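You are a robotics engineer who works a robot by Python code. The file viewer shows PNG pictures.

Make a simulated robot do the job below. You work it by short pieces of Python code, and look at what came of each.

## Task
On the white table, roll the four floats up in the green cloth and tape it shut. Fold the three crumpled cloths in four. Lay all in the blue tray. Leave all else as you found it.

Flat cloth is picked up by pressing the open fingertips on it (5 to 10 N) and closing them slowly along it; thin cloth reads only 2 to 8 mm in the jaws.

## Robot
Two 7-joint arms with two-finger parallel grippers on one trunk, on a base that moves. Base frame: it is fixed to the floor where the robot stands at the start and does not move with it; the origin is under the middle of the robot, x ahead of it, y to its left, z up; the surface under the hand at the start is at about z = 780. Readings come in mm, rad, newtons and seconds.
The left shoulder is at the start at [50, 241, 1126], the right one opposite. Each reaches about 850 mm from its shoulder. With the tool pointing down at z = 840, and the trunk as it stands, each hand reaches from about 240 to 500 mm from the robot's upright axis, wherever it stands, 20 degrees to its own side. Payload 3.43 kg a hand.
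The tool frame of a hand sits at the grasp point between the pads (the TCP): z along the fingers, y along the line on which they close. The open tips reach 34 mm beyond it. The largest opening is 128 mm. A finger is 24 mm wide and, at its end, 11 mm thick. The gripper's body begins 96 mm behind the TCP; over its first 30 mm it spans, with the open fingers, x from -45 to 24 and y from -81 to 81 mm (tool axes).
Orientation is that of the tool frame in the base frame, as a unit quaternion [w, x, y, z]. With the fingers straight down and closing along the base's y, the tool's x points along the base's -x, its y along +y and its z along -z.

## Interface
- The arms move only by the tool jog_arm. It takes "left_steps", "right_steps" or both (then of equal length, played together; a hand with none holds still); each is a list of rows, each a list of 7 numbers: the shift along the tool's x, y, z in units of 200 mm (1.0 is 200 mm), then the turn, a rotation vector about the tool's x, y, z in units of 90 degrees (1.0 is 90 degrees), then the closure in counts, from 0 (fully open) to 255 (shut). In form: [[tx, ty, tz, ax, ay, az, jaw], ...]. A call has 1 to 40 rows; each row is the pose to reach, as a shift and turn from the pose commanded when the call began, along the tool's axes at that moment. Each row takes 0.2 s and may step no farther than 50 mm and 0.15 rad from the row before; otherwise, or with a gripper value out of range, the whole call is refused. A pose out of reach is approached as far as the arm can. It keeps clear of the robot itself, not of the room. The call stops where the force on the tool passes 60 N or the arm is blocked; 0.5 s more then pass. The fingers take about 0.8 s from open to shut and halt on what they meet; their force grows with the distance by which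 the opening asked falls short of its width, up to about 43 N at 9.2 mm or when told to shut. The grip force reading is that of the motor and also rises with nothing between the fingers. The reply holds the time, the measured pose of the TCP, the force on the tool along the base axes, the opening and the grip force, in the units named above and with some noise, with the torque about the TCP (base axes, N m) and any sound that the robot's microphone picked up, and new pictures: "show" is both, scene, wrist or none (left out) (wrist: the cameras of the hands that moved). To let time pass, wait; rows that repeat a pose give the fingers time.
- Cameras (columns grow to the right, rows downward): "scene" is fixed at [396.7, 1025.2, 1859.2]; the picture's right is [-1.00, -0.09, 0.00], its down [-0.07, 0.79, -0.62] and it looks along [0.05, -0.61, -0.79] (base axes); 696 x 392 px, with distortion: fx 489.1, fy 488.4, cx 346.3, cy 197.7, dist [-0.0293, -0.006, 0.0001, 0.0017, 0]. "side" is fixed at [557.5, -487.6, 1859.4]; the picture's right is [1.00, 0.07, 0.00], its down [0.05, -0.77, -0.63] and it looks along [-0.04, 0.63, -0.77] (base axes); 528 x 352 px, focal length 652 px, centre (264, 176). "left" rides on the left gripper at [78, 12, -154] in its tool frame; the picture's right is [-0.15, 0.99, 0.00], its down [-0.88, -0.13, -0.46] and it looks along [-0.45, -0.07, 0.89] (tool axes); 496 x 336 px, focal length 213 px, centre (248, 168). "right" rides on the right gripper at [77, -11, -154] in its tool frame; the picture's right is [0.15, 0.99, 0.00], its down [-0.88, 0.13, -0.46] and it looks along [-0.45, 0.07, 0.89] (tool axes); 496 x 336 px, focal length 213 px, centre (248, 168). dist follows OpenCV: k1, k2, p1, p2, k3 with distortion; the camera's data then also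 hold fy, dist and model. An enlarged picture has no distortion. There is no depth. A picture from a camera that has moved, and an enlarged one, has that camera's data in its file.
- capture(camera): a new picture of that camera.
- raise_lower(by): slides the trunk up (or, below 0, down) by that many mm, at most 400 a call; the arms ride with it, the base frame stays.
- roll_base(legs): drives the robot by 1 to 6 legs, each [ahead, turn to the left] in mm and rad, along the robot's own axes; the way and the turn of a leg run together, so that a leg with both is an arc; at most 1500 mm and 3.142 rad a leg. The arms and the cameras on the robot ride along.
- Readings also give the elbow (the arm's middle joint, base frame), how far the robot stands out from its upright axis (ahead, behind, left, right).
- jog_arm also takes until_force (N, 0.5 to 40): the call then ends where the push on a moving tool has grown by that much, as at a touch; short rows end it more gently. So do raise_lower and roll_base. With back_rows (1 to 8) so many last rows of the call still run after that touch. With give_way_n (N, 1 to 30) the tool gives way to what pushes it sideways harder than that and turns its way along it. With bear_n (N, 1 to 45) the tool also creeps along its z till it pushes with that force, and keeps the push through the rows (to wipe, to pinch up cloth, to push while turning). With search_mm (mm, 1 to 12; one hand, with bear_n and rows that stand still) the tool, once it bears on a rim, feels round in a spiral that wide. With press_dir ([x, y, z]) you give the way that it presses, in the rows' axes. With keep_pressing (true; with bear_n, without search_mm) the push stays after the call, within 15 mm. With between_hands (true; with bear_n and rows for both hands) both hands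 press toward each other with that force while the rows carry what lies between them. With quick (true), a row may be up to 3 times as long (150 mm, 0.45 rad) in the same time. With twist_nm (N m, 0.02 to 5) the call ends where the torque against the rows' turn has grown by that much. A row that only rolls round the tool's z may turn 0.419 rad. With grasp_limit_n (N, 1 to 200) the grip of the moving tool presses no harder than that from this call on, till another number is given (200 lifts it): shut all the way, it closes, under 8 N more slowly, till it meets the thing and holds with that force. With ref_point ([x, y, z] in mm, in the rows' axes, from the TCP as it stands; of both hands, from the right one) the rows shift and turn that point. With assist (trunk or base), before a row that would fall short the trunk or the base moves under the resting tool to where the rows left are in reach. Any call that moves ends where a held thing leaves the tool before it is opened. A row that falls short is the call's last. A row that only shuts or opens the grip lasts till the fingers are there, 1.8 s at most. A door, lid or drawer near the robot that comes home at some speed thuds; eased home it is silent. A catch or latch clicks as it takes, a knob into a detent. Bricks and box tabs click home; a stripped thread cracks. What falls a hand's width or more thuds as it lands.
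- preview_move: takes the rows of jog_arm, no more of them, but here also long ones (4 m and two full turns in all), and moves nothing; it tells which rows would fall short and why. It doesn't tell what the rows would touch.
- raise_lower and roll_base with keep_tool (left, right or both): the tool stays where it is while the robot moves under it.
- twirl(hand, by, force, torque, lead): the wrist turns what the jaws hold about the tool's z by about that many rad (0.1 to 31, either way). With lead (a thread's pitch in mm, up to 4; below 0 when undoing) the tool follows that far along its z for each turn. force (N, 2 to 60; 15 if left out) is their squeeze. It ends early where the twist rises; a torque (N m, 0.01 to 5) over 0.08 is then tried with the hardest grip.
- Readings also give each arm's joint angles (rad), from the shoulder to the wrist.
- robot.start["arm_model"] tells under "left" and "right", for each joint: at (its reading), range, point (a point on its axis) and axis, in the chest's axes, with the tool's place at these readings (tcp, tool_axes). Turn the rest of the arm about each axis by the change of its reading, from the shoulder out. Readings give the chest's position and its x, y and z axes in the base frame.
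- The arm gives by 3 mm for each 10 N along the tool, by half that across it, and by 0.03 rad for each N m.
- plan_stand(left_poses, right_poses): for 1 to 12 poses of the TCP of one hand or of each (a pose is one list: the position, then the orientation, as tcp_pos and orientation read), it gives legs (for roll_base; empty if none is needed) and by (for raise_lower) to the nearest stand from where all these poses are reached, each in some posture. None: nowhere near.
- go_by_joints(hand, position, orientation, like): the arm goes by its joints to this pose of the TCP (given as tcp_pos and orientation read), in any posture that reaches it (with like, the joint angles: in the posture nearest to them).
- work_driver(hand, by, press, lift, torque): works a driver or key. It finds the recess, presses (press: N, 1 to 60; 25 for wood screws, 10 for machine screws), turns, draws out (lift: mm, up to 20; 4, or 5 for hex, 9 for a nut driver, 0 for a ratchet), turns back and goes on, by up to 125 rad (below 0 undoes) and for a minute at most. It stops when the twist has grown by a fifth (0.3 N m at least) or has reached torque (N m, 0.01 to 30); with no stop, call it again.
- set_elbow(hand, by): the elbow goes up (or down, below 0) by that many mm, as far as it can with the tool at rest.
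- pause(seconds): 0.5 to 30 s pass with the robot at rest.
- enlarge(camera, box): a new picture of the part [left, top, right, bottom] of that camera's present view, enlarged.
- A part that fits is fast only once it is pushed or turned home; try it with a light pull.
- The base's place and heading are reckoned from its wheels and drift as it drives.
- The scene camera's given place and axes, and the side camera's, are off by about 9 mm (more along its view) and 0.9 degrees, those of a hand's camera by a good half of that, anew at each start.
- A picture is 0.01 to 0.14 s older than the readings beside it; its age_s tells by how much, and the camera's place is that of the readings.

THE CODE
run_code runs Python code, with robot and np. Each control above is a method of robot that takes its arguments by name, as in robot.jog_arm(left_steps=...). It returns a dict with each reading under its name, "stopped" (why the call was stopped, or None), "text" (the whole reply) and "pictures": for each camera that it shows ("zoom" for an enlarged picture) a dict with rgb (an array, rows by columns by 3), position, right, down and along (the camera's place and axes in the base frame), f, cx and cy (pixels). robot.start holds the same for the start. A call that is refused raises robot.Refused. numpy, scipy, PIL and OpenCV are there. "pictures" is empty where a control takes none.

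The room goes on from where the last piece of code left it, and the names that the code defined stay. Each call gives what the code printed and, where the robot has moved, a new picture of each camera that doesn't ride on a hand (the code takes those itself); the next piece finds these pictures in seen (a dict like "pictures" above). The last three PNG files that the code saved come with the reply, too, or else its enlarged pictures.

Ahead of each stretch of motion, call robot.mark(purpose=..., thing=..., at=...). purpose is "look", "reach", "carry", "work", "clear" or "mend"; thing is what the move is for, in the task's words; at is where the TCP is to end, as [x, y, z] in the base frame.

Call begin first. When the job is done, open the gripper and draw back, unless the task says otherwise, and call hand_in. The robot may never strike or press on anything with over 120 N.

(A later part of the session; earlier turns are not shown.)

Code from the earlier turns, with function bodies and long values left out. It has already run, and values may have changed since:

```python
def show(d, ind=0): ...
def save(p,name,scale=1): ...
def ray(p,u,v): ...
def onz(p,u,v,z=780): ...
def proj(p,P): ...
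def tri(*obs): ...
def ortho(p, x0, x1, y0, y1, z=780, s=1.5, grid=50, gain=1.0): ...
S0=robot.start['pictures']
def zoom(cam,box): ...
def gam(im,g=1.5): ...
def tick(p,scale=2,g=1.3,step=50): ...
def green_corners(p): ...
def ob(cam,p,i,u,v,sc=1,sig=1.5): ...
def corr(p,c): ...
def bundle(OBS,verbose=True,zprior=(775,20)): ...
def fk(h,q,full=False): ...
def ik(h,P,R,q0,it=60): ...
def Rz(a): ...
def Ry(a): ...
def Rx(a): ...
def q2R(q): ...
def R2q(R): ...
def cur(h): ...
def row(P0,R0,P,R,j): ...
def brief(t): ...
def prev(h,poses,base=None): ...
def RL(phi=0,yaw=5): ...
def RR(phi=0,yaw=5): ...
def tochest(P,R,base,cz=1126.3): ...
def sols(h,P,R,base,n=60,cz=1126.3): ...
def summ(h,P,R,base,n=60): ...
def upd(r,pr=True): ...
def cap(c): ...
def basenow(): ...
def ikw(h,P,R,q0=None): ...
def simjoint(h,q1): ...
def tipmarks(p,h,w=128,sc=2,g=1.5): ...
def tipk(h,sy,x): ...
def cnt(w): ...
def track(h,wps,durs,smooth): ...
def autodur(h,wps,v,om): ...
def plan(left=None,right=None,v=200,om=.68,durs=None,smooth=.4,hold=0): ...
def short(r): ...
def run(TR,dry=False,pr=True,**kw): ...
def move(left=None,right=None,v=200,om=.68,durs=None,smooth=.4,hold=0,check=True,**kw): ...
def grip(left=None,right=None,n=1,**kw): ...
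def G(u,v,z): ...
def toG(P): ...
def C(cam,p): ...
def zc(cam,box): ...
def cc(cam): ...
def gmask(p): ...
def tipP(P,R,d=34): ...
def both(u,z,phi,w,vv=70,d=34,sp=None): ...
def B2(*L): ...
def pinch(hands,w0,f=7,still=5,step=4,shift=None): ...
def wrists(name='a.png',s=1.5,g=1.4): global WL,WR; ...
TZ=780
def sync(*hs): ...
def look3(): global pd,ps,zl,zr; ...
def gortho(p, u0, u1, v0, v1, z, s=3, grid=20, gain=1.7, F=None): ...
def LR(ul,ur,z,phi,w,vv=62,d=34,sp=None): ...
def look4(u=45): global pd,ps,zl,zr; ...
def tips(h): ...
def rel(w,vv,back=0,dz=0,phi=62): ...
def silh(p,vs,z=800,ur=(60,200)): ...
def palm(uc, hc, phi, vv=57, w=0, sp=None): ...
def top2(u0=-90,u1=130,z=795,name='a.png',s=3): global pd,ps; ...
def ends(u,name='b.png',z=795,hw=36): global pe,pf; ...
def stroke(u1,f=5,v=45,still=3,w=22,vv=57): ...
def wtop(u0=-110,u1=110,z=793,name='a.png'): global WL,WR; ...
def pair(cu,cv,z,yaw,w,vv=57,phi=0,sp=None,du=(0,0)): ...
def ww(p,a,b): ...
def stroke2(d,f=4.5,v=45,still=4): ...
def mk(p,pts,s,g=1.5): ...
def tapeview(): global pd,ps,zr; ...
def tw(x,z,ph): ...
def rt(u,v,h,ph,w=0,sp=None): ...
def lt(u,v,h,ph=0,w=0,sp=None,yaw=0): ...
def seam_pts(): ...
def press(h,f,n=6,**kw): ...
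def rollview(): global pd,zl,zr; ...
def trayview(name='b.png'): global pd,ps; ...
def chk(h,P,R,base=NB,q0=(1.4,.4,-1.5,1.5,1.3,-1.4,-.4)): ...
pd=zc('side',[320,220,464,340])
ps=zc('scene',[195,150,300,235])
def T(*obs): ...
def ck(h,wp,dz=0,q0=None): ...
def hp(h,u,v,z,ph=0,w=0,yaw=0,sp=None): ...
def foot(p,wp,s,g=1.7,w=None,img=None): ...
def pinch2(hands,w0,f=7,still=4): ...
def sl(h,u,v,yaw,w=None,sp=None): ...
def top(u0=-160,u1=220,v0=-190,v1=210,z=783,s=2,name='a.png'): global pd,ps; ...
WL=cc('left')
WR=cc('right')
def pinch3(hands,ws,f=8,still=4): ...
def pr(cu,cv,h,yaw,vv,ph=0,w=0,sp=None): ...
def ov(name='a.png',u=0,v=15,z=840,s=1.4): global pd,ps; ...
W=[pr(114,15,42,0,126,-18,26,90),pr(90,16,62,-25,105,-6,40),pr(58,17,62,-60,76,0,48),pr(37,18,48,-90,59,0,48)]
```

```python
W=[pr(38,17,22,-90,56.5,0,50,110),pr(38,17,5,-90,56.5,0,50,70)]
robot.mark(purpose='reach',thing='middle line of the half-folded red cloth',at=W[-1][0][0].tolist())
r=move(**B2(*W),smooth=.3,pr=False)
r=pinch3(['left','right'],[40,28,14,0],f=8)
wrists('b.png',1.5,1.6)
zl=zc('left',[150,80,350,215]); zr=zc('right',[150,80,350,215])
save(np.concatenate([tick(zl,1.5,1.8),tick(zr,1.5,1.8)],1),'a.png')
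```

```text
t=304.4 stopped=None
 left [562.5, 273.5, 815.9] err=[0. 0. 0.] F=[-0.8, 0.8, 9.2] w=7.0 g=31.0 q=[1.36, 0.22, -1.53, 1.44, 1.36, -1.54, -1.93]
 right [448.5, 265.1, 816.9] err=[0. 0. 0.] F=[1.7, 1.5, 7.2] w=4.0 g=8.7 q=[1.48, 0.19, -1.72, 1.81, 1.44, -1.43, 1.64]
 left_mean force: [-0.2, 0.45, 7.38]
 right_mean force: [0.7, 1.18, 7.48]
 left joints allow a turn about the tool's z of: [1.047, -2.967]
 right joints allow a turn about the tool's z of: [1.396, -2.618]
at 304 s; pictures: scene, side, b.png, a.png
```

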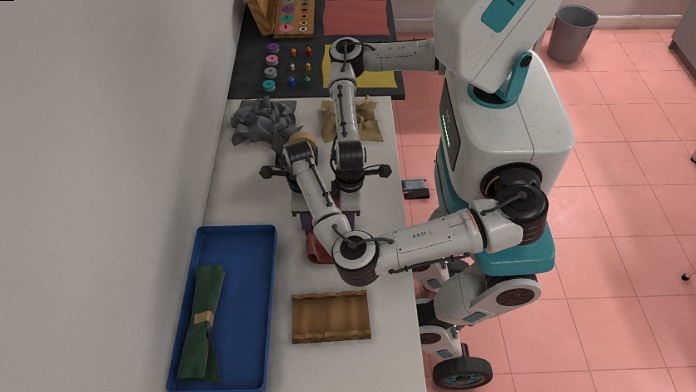

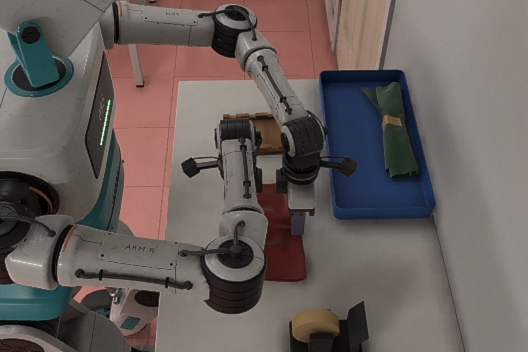

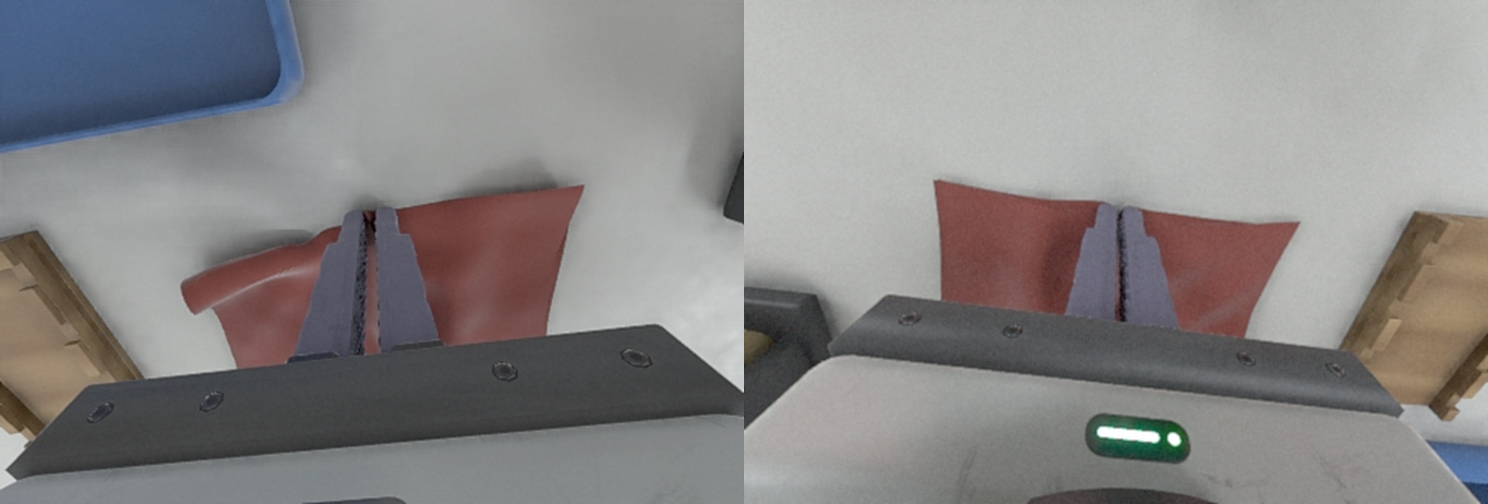

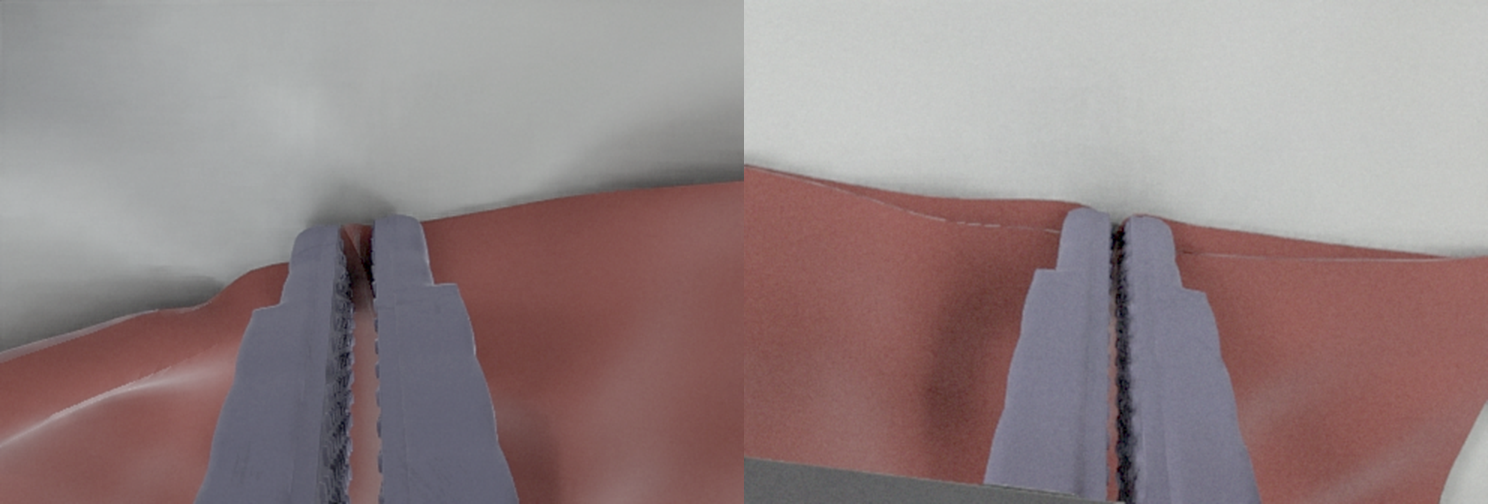

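```python
W=[pr(39,17,50,-90,57,0,0,110),pr(48,22,130,-80,57.5,0,0,150),pr(100,55,172,-45,57.5,0,0,150)]
robot.mark(purpose='work',thing='red cloth: second fold',at=W[-1][0][0].tolist())
r=move(**B2(*W)); sync()
wrists('b.png',1.5,1.6); ov(u=100,v=55,z=880)
```

```text
t=307.2 stopped=None
 left [600.6, 357.1, 981.8] err=[ 0.1 -0.2 -4.2] F=[-0.3, -0.6, -0.4] w=6.2 g=27.4 q=[1.65, 0.36, -1.39, 1.36, 1.6, -1.79, -1.36]
 right [526.9, 270.3, 982.1] err=[ 0.3  1.1 -3.9] F=[-0.4, 1.0, -0.6] w=3.8 g=8.0 q=[1.71, 0.15, -1.46, 1.49, 1.71, -1.72, 0.58]
 left joints allow a turn about the tool's z of: [1.571, -2.793]
 right joints allow a turn about the tool's z of: [2.443, -2.618]
at 308 s; pictures: scene, side, b.png, a.png
```

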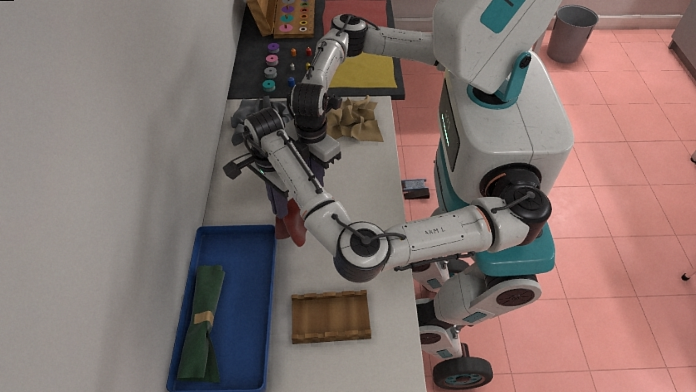

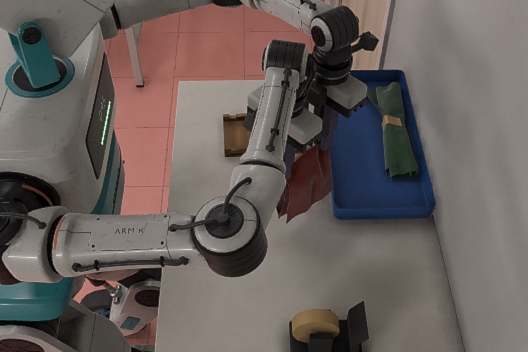

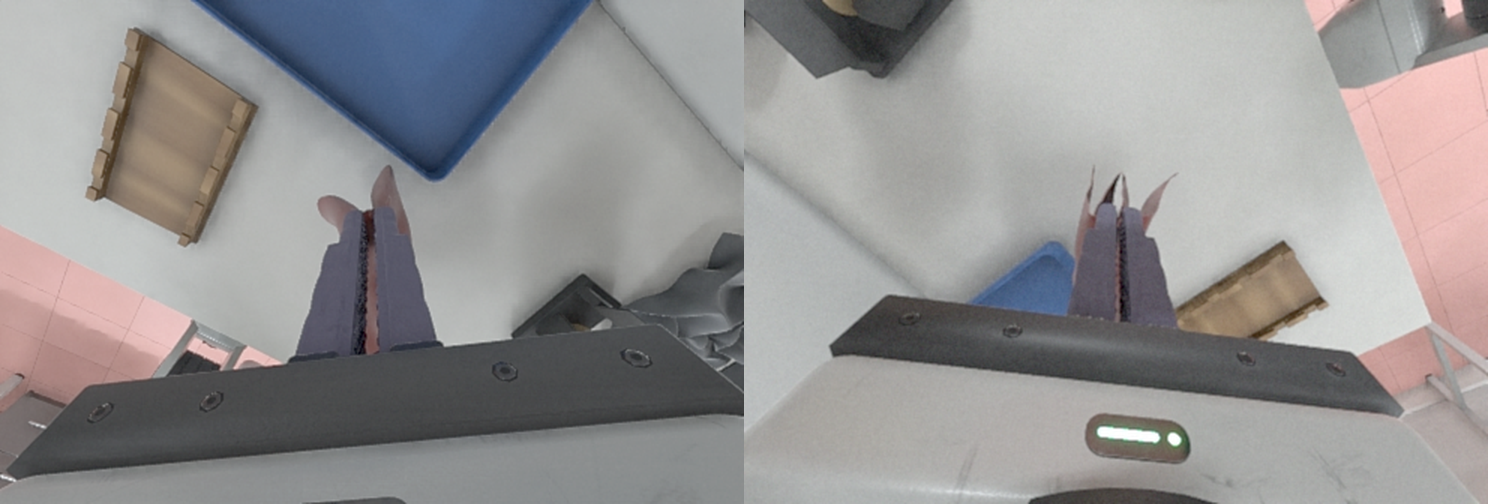

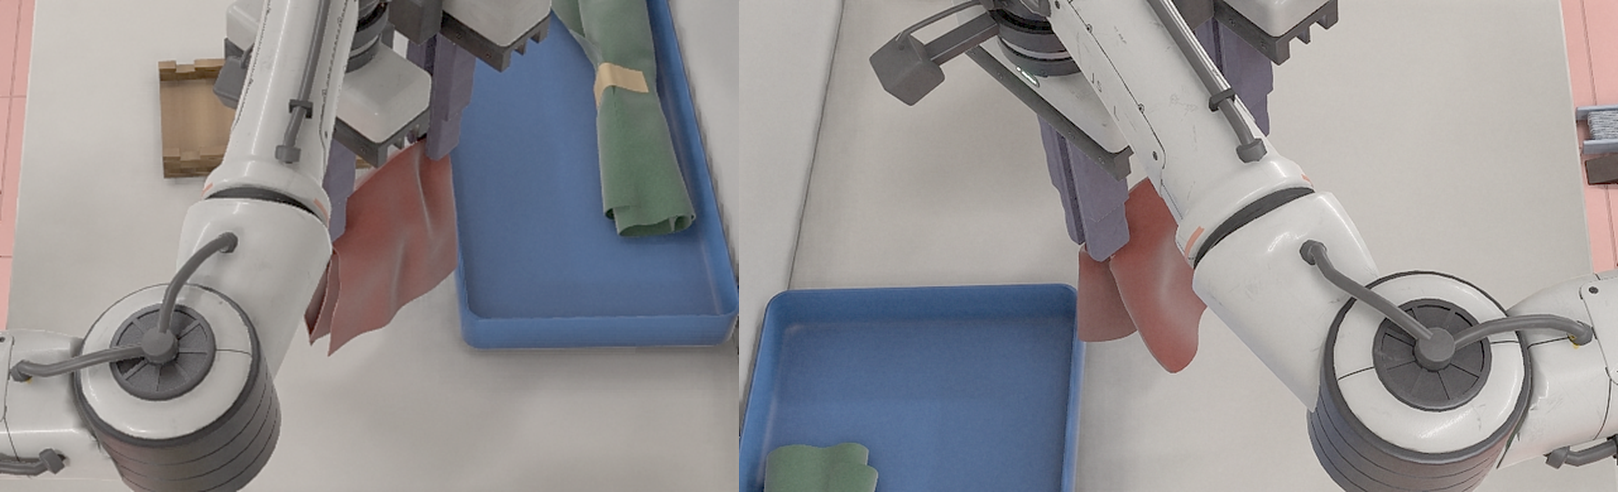

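```python
pd=zc('side',[265,135,355,230]); ps=zc('scene',[255,195,325,255])
save(tick(pd,1.8,2),'a.png'); save(tick(ps,1.8,2),'b.png')
zl=zc('left',[180,90,310,180]); zr=zc('right',[190,90,320,180])
save(np.concatenate([tick(zl,1.5,1.8),tick(zr,1.5,1.8)],1),'c.png')
for u,v,h,ph in ((290,112,25,20),(290,112,25,15),(280,105,20,15),(330,112,125,40),(203,112,12,10),(240,112,60,25)):
    a,b=pr(u,v,h,0,57.5,ph); print(u,v,h,ph,ck('left',a),ck('right',b))
```

```text
290 112 25 20 l e=0.000 m=0.80 q=[1.46, 0.42, -1.59, 1.14, 1.26, -1.21, -0.8] r e=0.000 m=0.10 q=[1.45, -0.3, -1.61, 0.41, 1.29, -1.21, -0.78]
290 112 25 15 l e=0.000 m=0.74 q=[1.46, 0.35, -1.57, 0.98, 1.35, -1.27, -0.92] r e=0.043 m=0.02 q=[1.45, -0.38, -1.6, 0.05, 1.43, -1.23, -1.07]
280 105 20 15 l e=0.000 m=0.74 q=[1.46, 0.37, -1.58, 1.05, 1.34, -1.27, -0.87] r e=0.005 m=0.02 q=[1.45, -0.38, -1.57, 0.22, 1.35, -1.26, -0.93]
330 112 125 40 l e=0.000 m=0.90 q=[1.57, 0.54, -1.61, 1.41, 1.0, -1.1, -0.56] r e=0.000 m=0.30 q=[1.59, -0.11, -1.67, 0.9, 1.02, -1.17, -0.4]
203 112 12 10 l e=0.000 m=0.66 q=[1.45, 0.53, -1.6, 1.39, 1.35, -1.35, -0.7] r e=0.000 m=0.29 q=[1.46, -0.12, -1.63, 0.87, 1.36, -1.37, -0.54]
240 112 60 25 l e=0.000 m=0.76 q=[1.51, 0.61, -1.62, 1.56, 1.16, -1.25, -0.55] r e=0.000 m=0.36 q=[1.54, -0.04, -1.67, 1.09, 1.18, -1.31, -0.35]
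at 310 s; pictures: a.png, b.png, c.png
```

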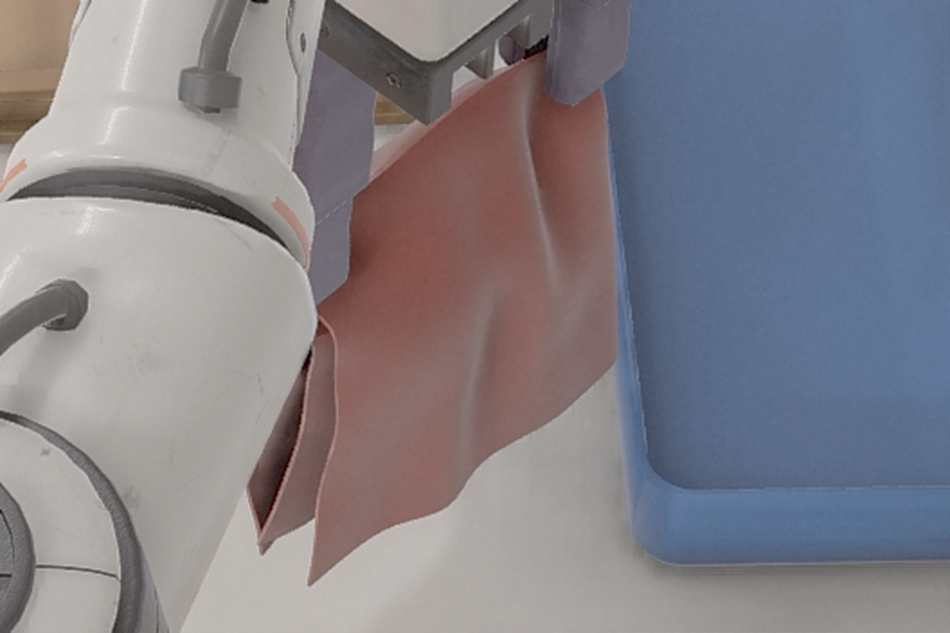

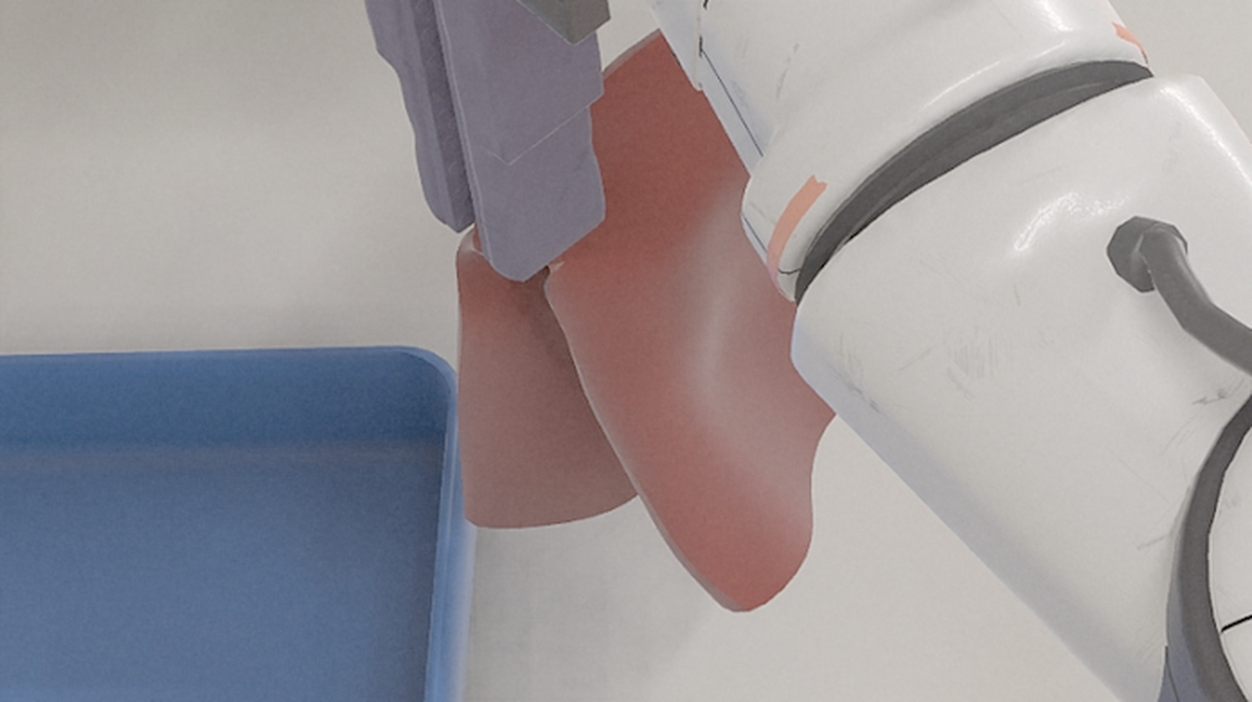

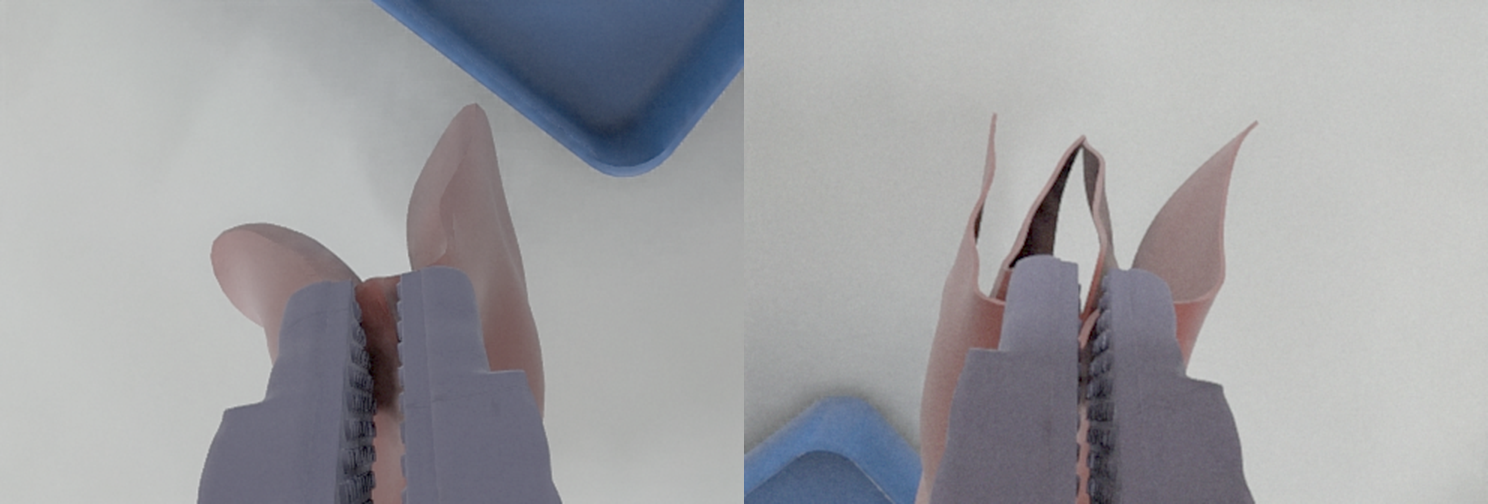

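```python
W=[pr(112,98,150,-12,57.5,3,0,150),pr(150,115,135,0,57.5,8,0,140),pr(200,115,112,0,57.5,13,0,140),pr(250,115,80,0,57.5,19,0,130),pr(294,115,44,0,57.5,24,0,110),pr(285,115,19,0,57.5,23,0,70)]
for w in W[-2:]: print(ck('left',w[0]),ck('right',w[1]))
robot.mark(purpose='carry',thing='red cloth folded in four, into the blue tray',at=W[-1][0][0].tolist())
r=move(**B2(*W))
wrists('a.png',1.5,1.6); trayview()
```

```text
l e=0.000 m=0.82 q=[1.48, 0.47, -1.59, 1.24, 1.21, -1.19, -0.74] r e=0.000 m=0.18 q=[1.48, -0.23, -1.63, 0.61, 1.22, -1.21, -0.65]
l e=0.000 m=0.85 q=[1.44, 0.48, -1.61, 1.25, 1.19, -1.16, -0.72] r e=0.000 m=0.18 q=[1.45, -0.22, -1.65, 0.63, 1.21, -1.19, -0.62]
t=314.2 stopped=None
 left [723.6, 446.0, 830.9] err=[-0.8  0.8  0.6] F=[1.1, -1.5, 2.1] w=6.5 g=27.5 q=[1.37, 0.48, -1.49, 1.24, 1.12, -1.22, -0.75]
 right [733.8, 330.7, 829.7] err=[-0.6  0.  -0.6] F=[0.3, 2.7, 2.6] w=3.8 g=7.9 q=[1.44, -0.22, -1.66, 0.64, 1.22, -1.19, -0.62]
 left joints allow a turn about the tool's z of: [2.269, -2.967]
 right joints allow a turn about the tool's z of: [2.967, -2.269]
at 314 s; pictures: scene, side, a.png, b.png
```

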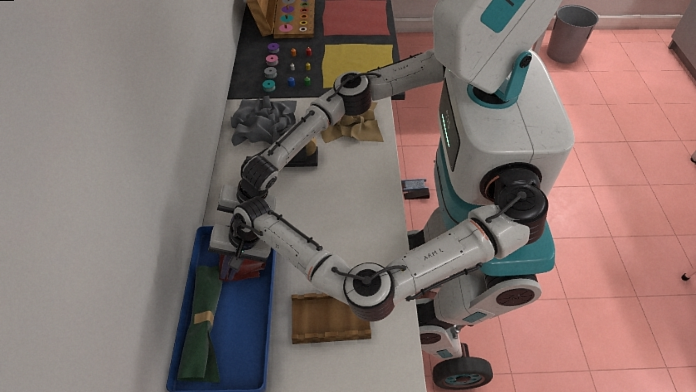

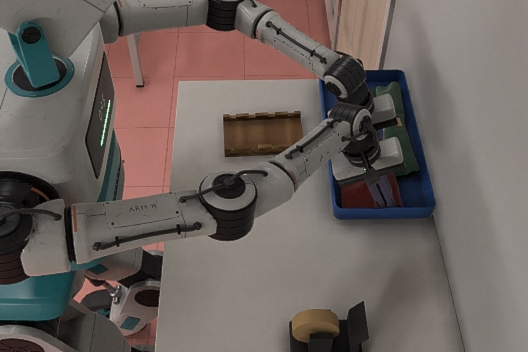

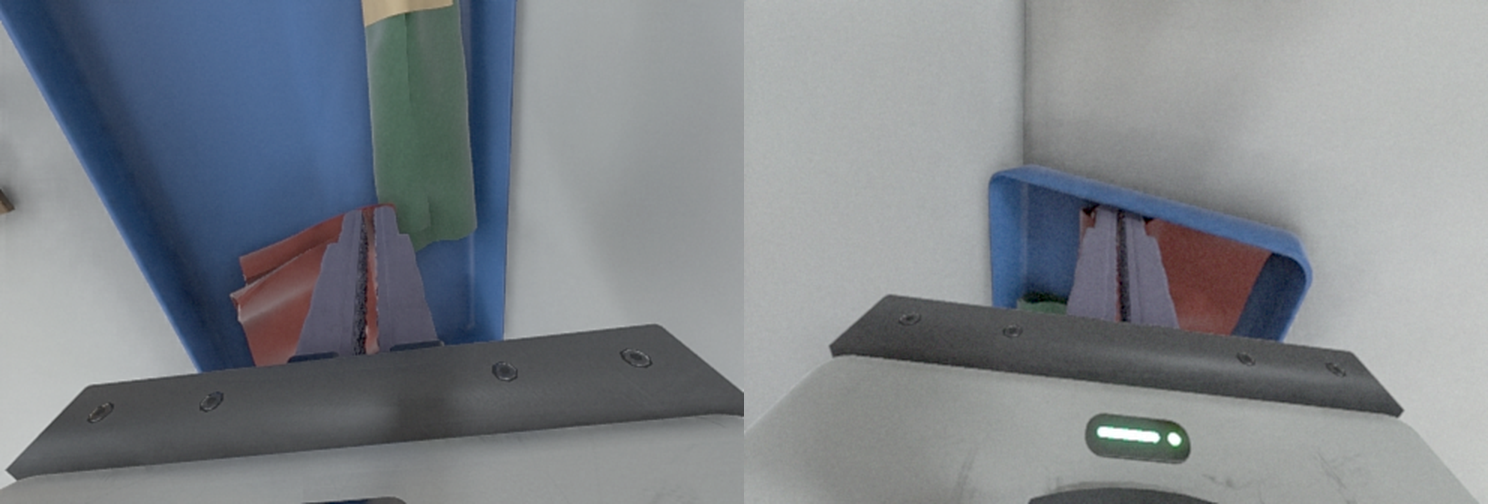

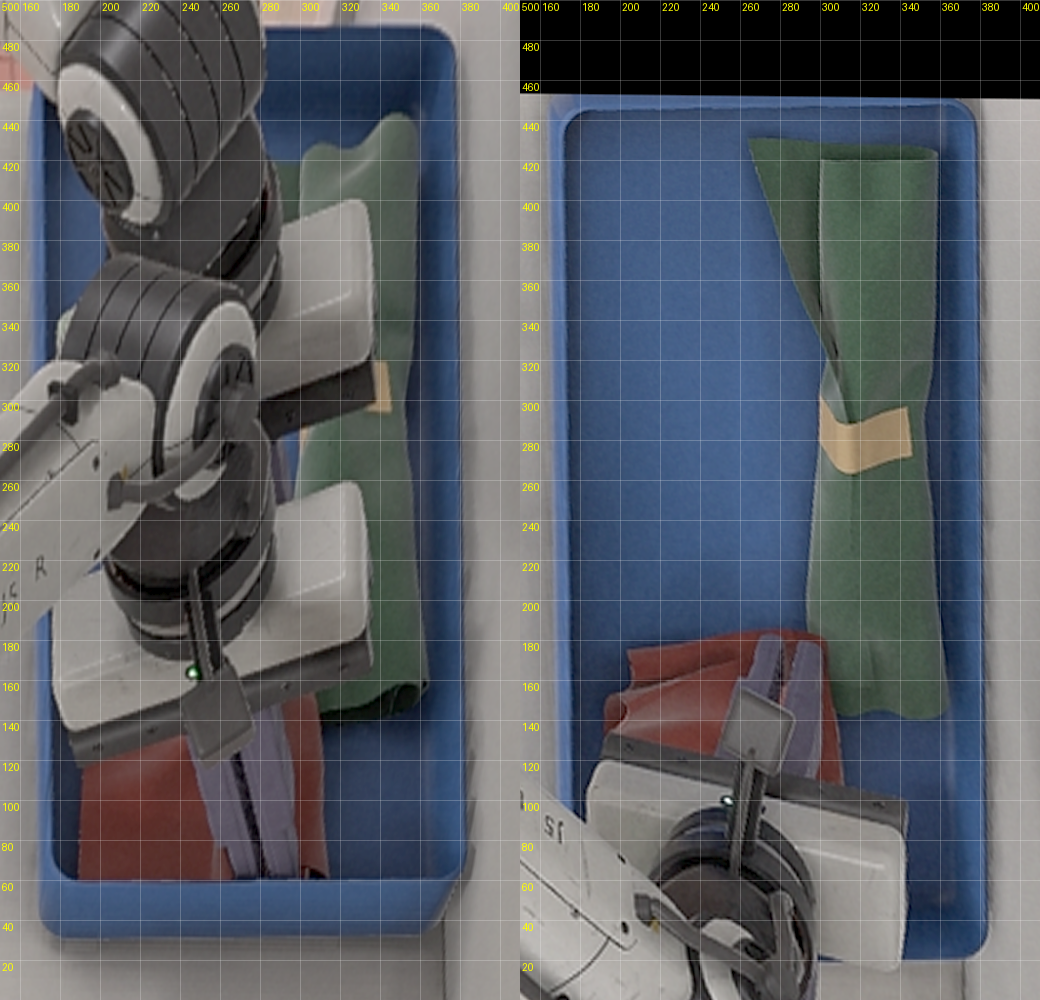

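```python
robot.mark(purpose='clear',thing='red cloth folded in four',at=pr(300,115,85,0,57.5,28,28)[0][0].tolist())
r=move(**B2(pr(287,115,22,0,57.5,24,24,30)),smooth=.2,hold=1,pr=False)
W=[pr(302,115,28,0,57.5,28,28,60),pr(320,115,32,0,57.5,31,28,60),pr(312,118,70,0,62,30,28,110)]
r=move(**B2(*W),smooth=.3)
wrists('a.png',1.5,1.6); trayview()
```

```text
t=316.8 stopped=None
 left [746.7, 455.8, 878.9] err=[-0.2  1.1 -0.5] F=[1.0, 1.9, 2.3] w=28.5 g=0.0 q=[1.43, 0.51, -1.48, 1.29, 1.07, -1.19, -0.73]
 right [757.4, 331.2, 879.1] err=[-0.3 -0.  -0.3] F=[-0.6, -0.1, -0.4] w=27.8 g=0.0 q=[1.54, -0.18, -1.7, 0.71, 1.2, -1.16, -0.56]
 left joints allow a turn about the tool's z of: [2.269, -2.967]
 right joints allow a turn about the tool's z of: [3.665, -2.443]
at 317 s; pictures: scene, side, a.png, b.png
```

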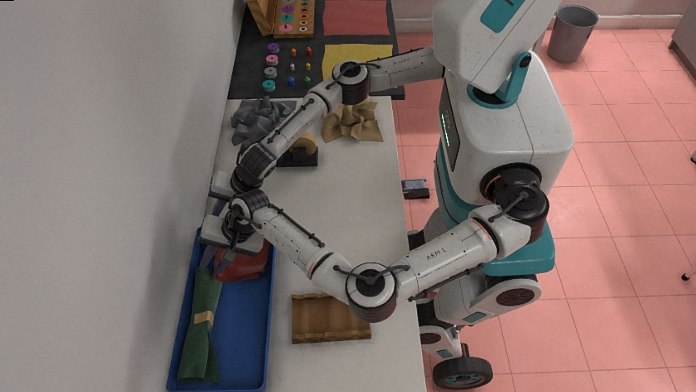

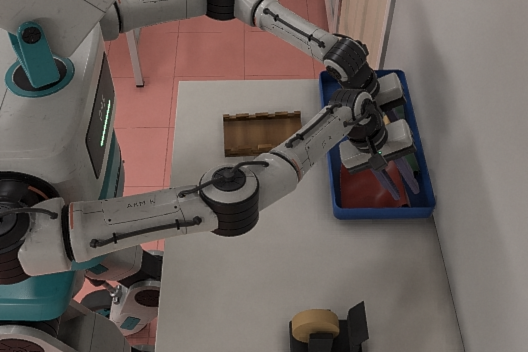

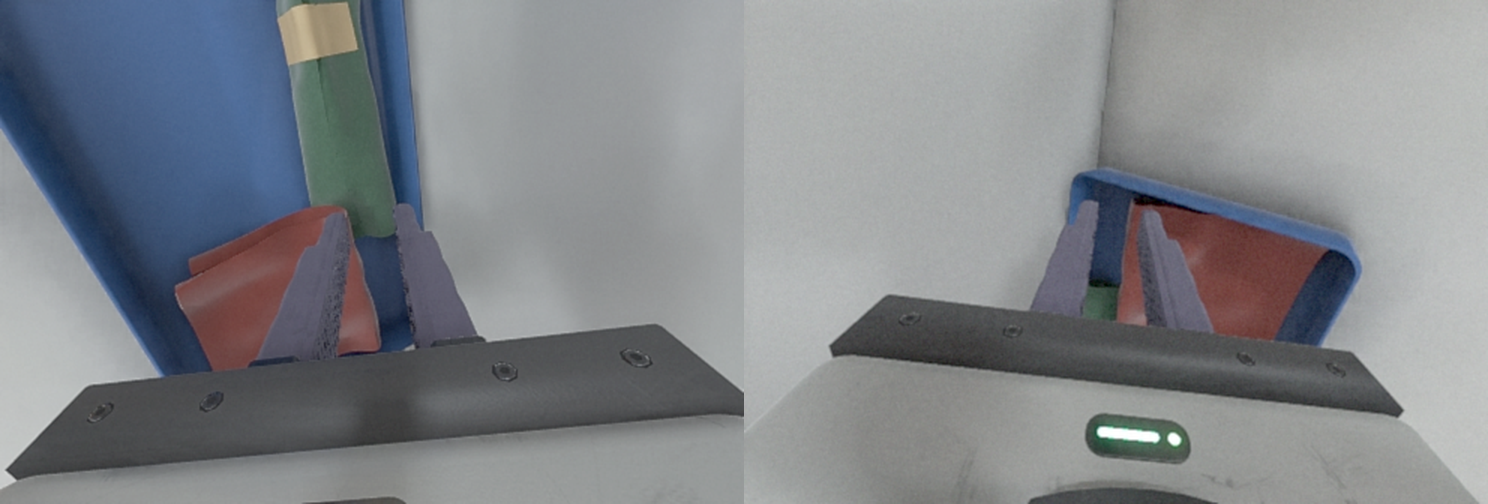

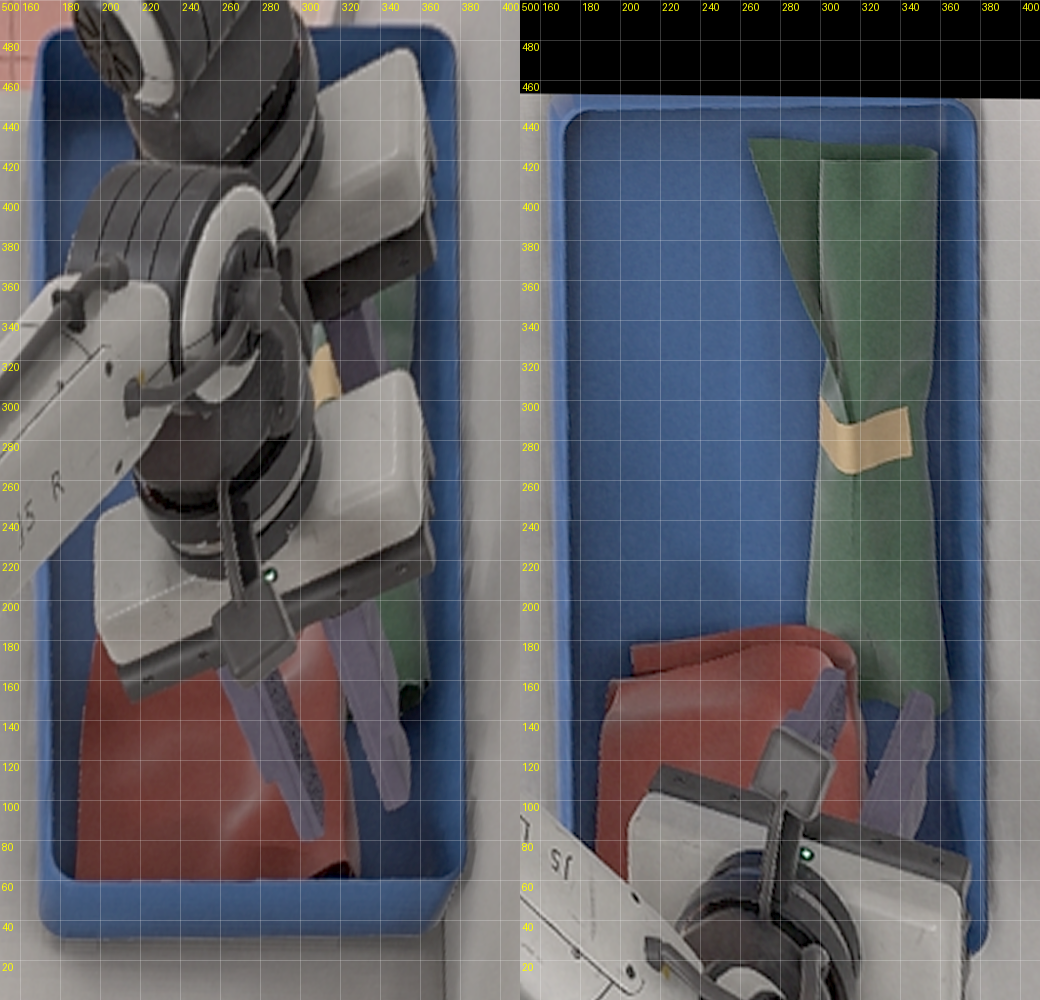

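```python
ps=zc('scene',[310,85,400,150]); save(tick(ps,2,1.9),'a.png')
save(gortho(ps,-180,110,-530,-250,782,3),'b.png')
pg=zc('scene',[222,88,322,160]); save(tick(pg,2,1.9),'c.png')
```

```text
at 317 s; pictures: a.png, b.png, c.png
```

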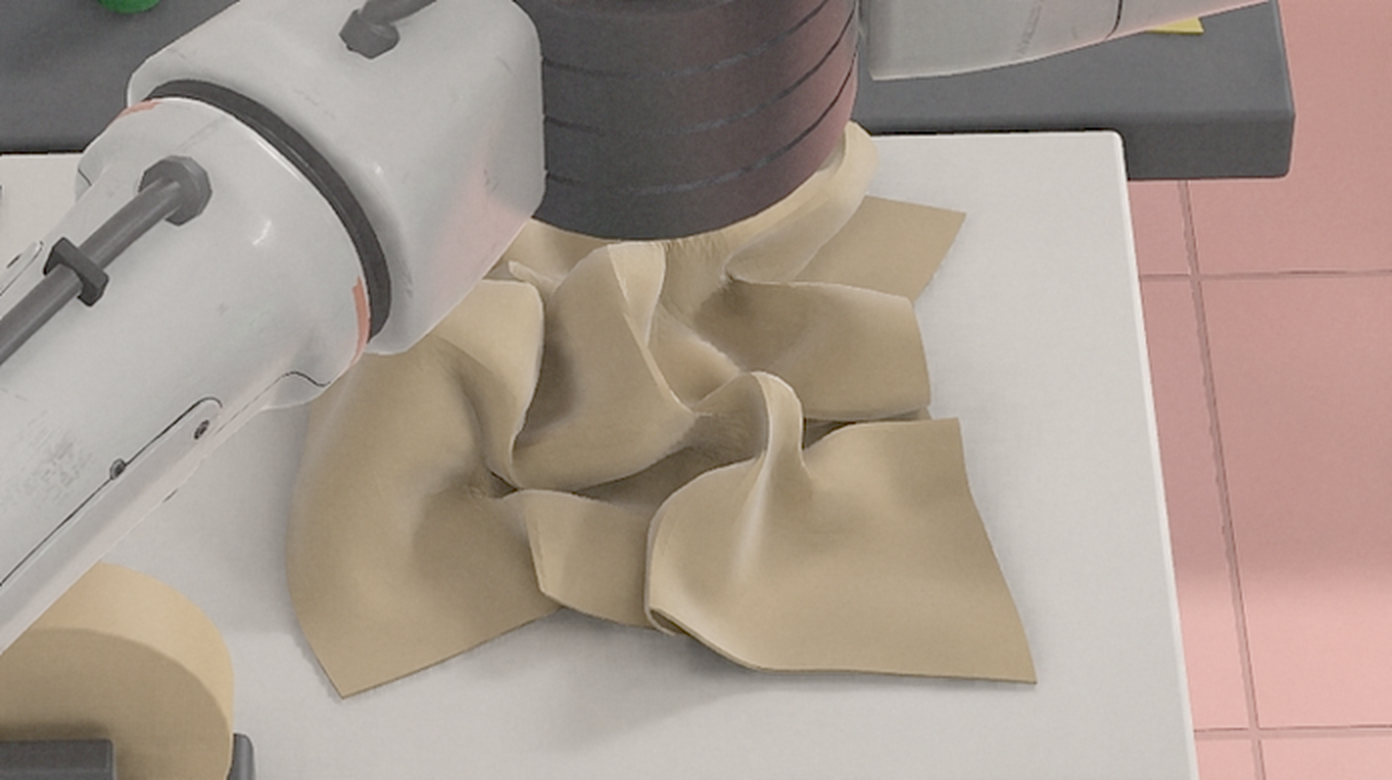

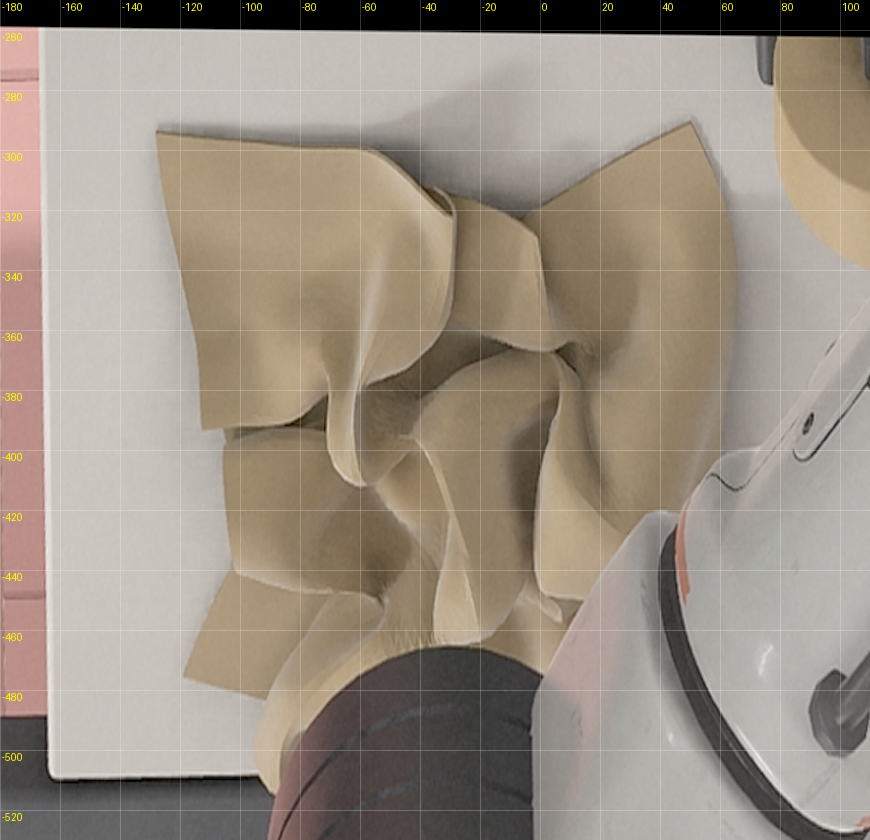

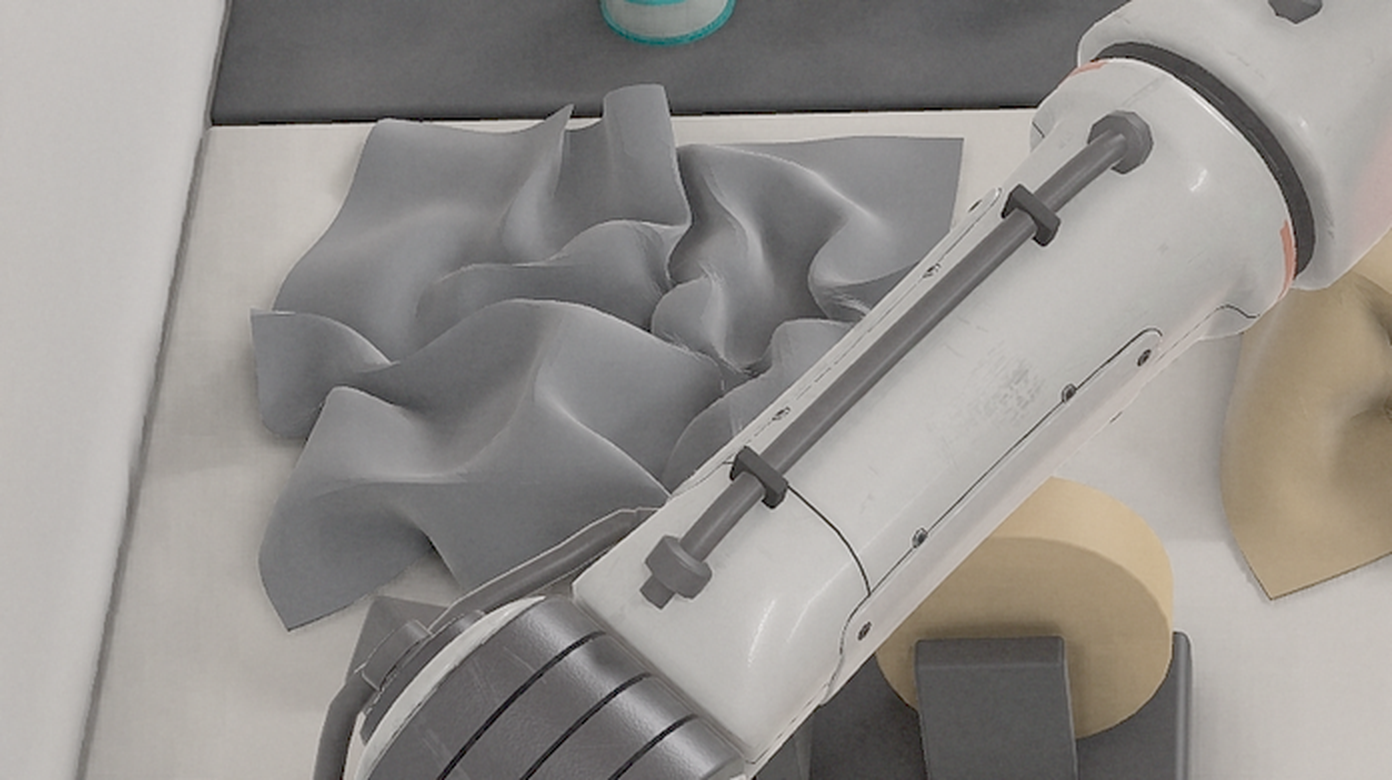

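```python
Rr=[hp('right',240,10,130,20,50,0),hp('right',60,-190,140,3,110,0),hp('right',-30,-300,80,0,124,0),hp('right',-36,-310,55,0,124,0)]
L=[hp('left',290,178,75,24,0,0),hp('left',270,174,75,18,0,0),hp('left',258,170,70,13,0,0),hp('left',255,168,62,10,0,0)]
print(ck('right',Rr[-1]))
robot.mark(purpose='reach',thing='left edge of the tan crumpled cloth, and the red pack',at=Rr[-1][0].tolist())
r=move(left=L,right=Rr,v=230)
wrists('a.png',1.5,1.6)
pd=zc('side',[325,145,435,225]); ps=zc('scene',[195,220,290,300])
save(np.concatenate([gortho(pd,160,380,20,240,790,3.5),gortho(ps,160,380,20,240,790,3.5)],1),'b.png')
zl=zc('left',[130,90,370,260]); save(tick(zl,2,1.8),'c.png')
```

```text
r e=0.000 m=0.25 q=[1.48, 1.33, -1.55, 2.26, 1.51, -1.53, -0.63]
t=320.2 stopped=None
 left [701.9, 439.1, 874.8] err=[-0.3  0.3 -0.7] F=[1.3, 0.9, 2.1] w=0.0 g=31.7 q=[1.47, 0.39, -1.44, 1.09, 1.34, -1.48, -0.89]
 right [460.3, -62.8, 869.4] err=[ 0.4 -0.6  0.4] F=[0.0, 1.1, 2.2] w=124.0 g=0.1 q=[1.54, 1.33, -1.62, 2.26, 1.51, -1.52, -0.62]
 left joints allow a turn about the tool's z of: [2.094, -4.014]
 right joints allow a turn about the tool's z of: [3.491, -2.269]
at 320 s; pictures: scene, side, a.png, b.png, c.png
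```

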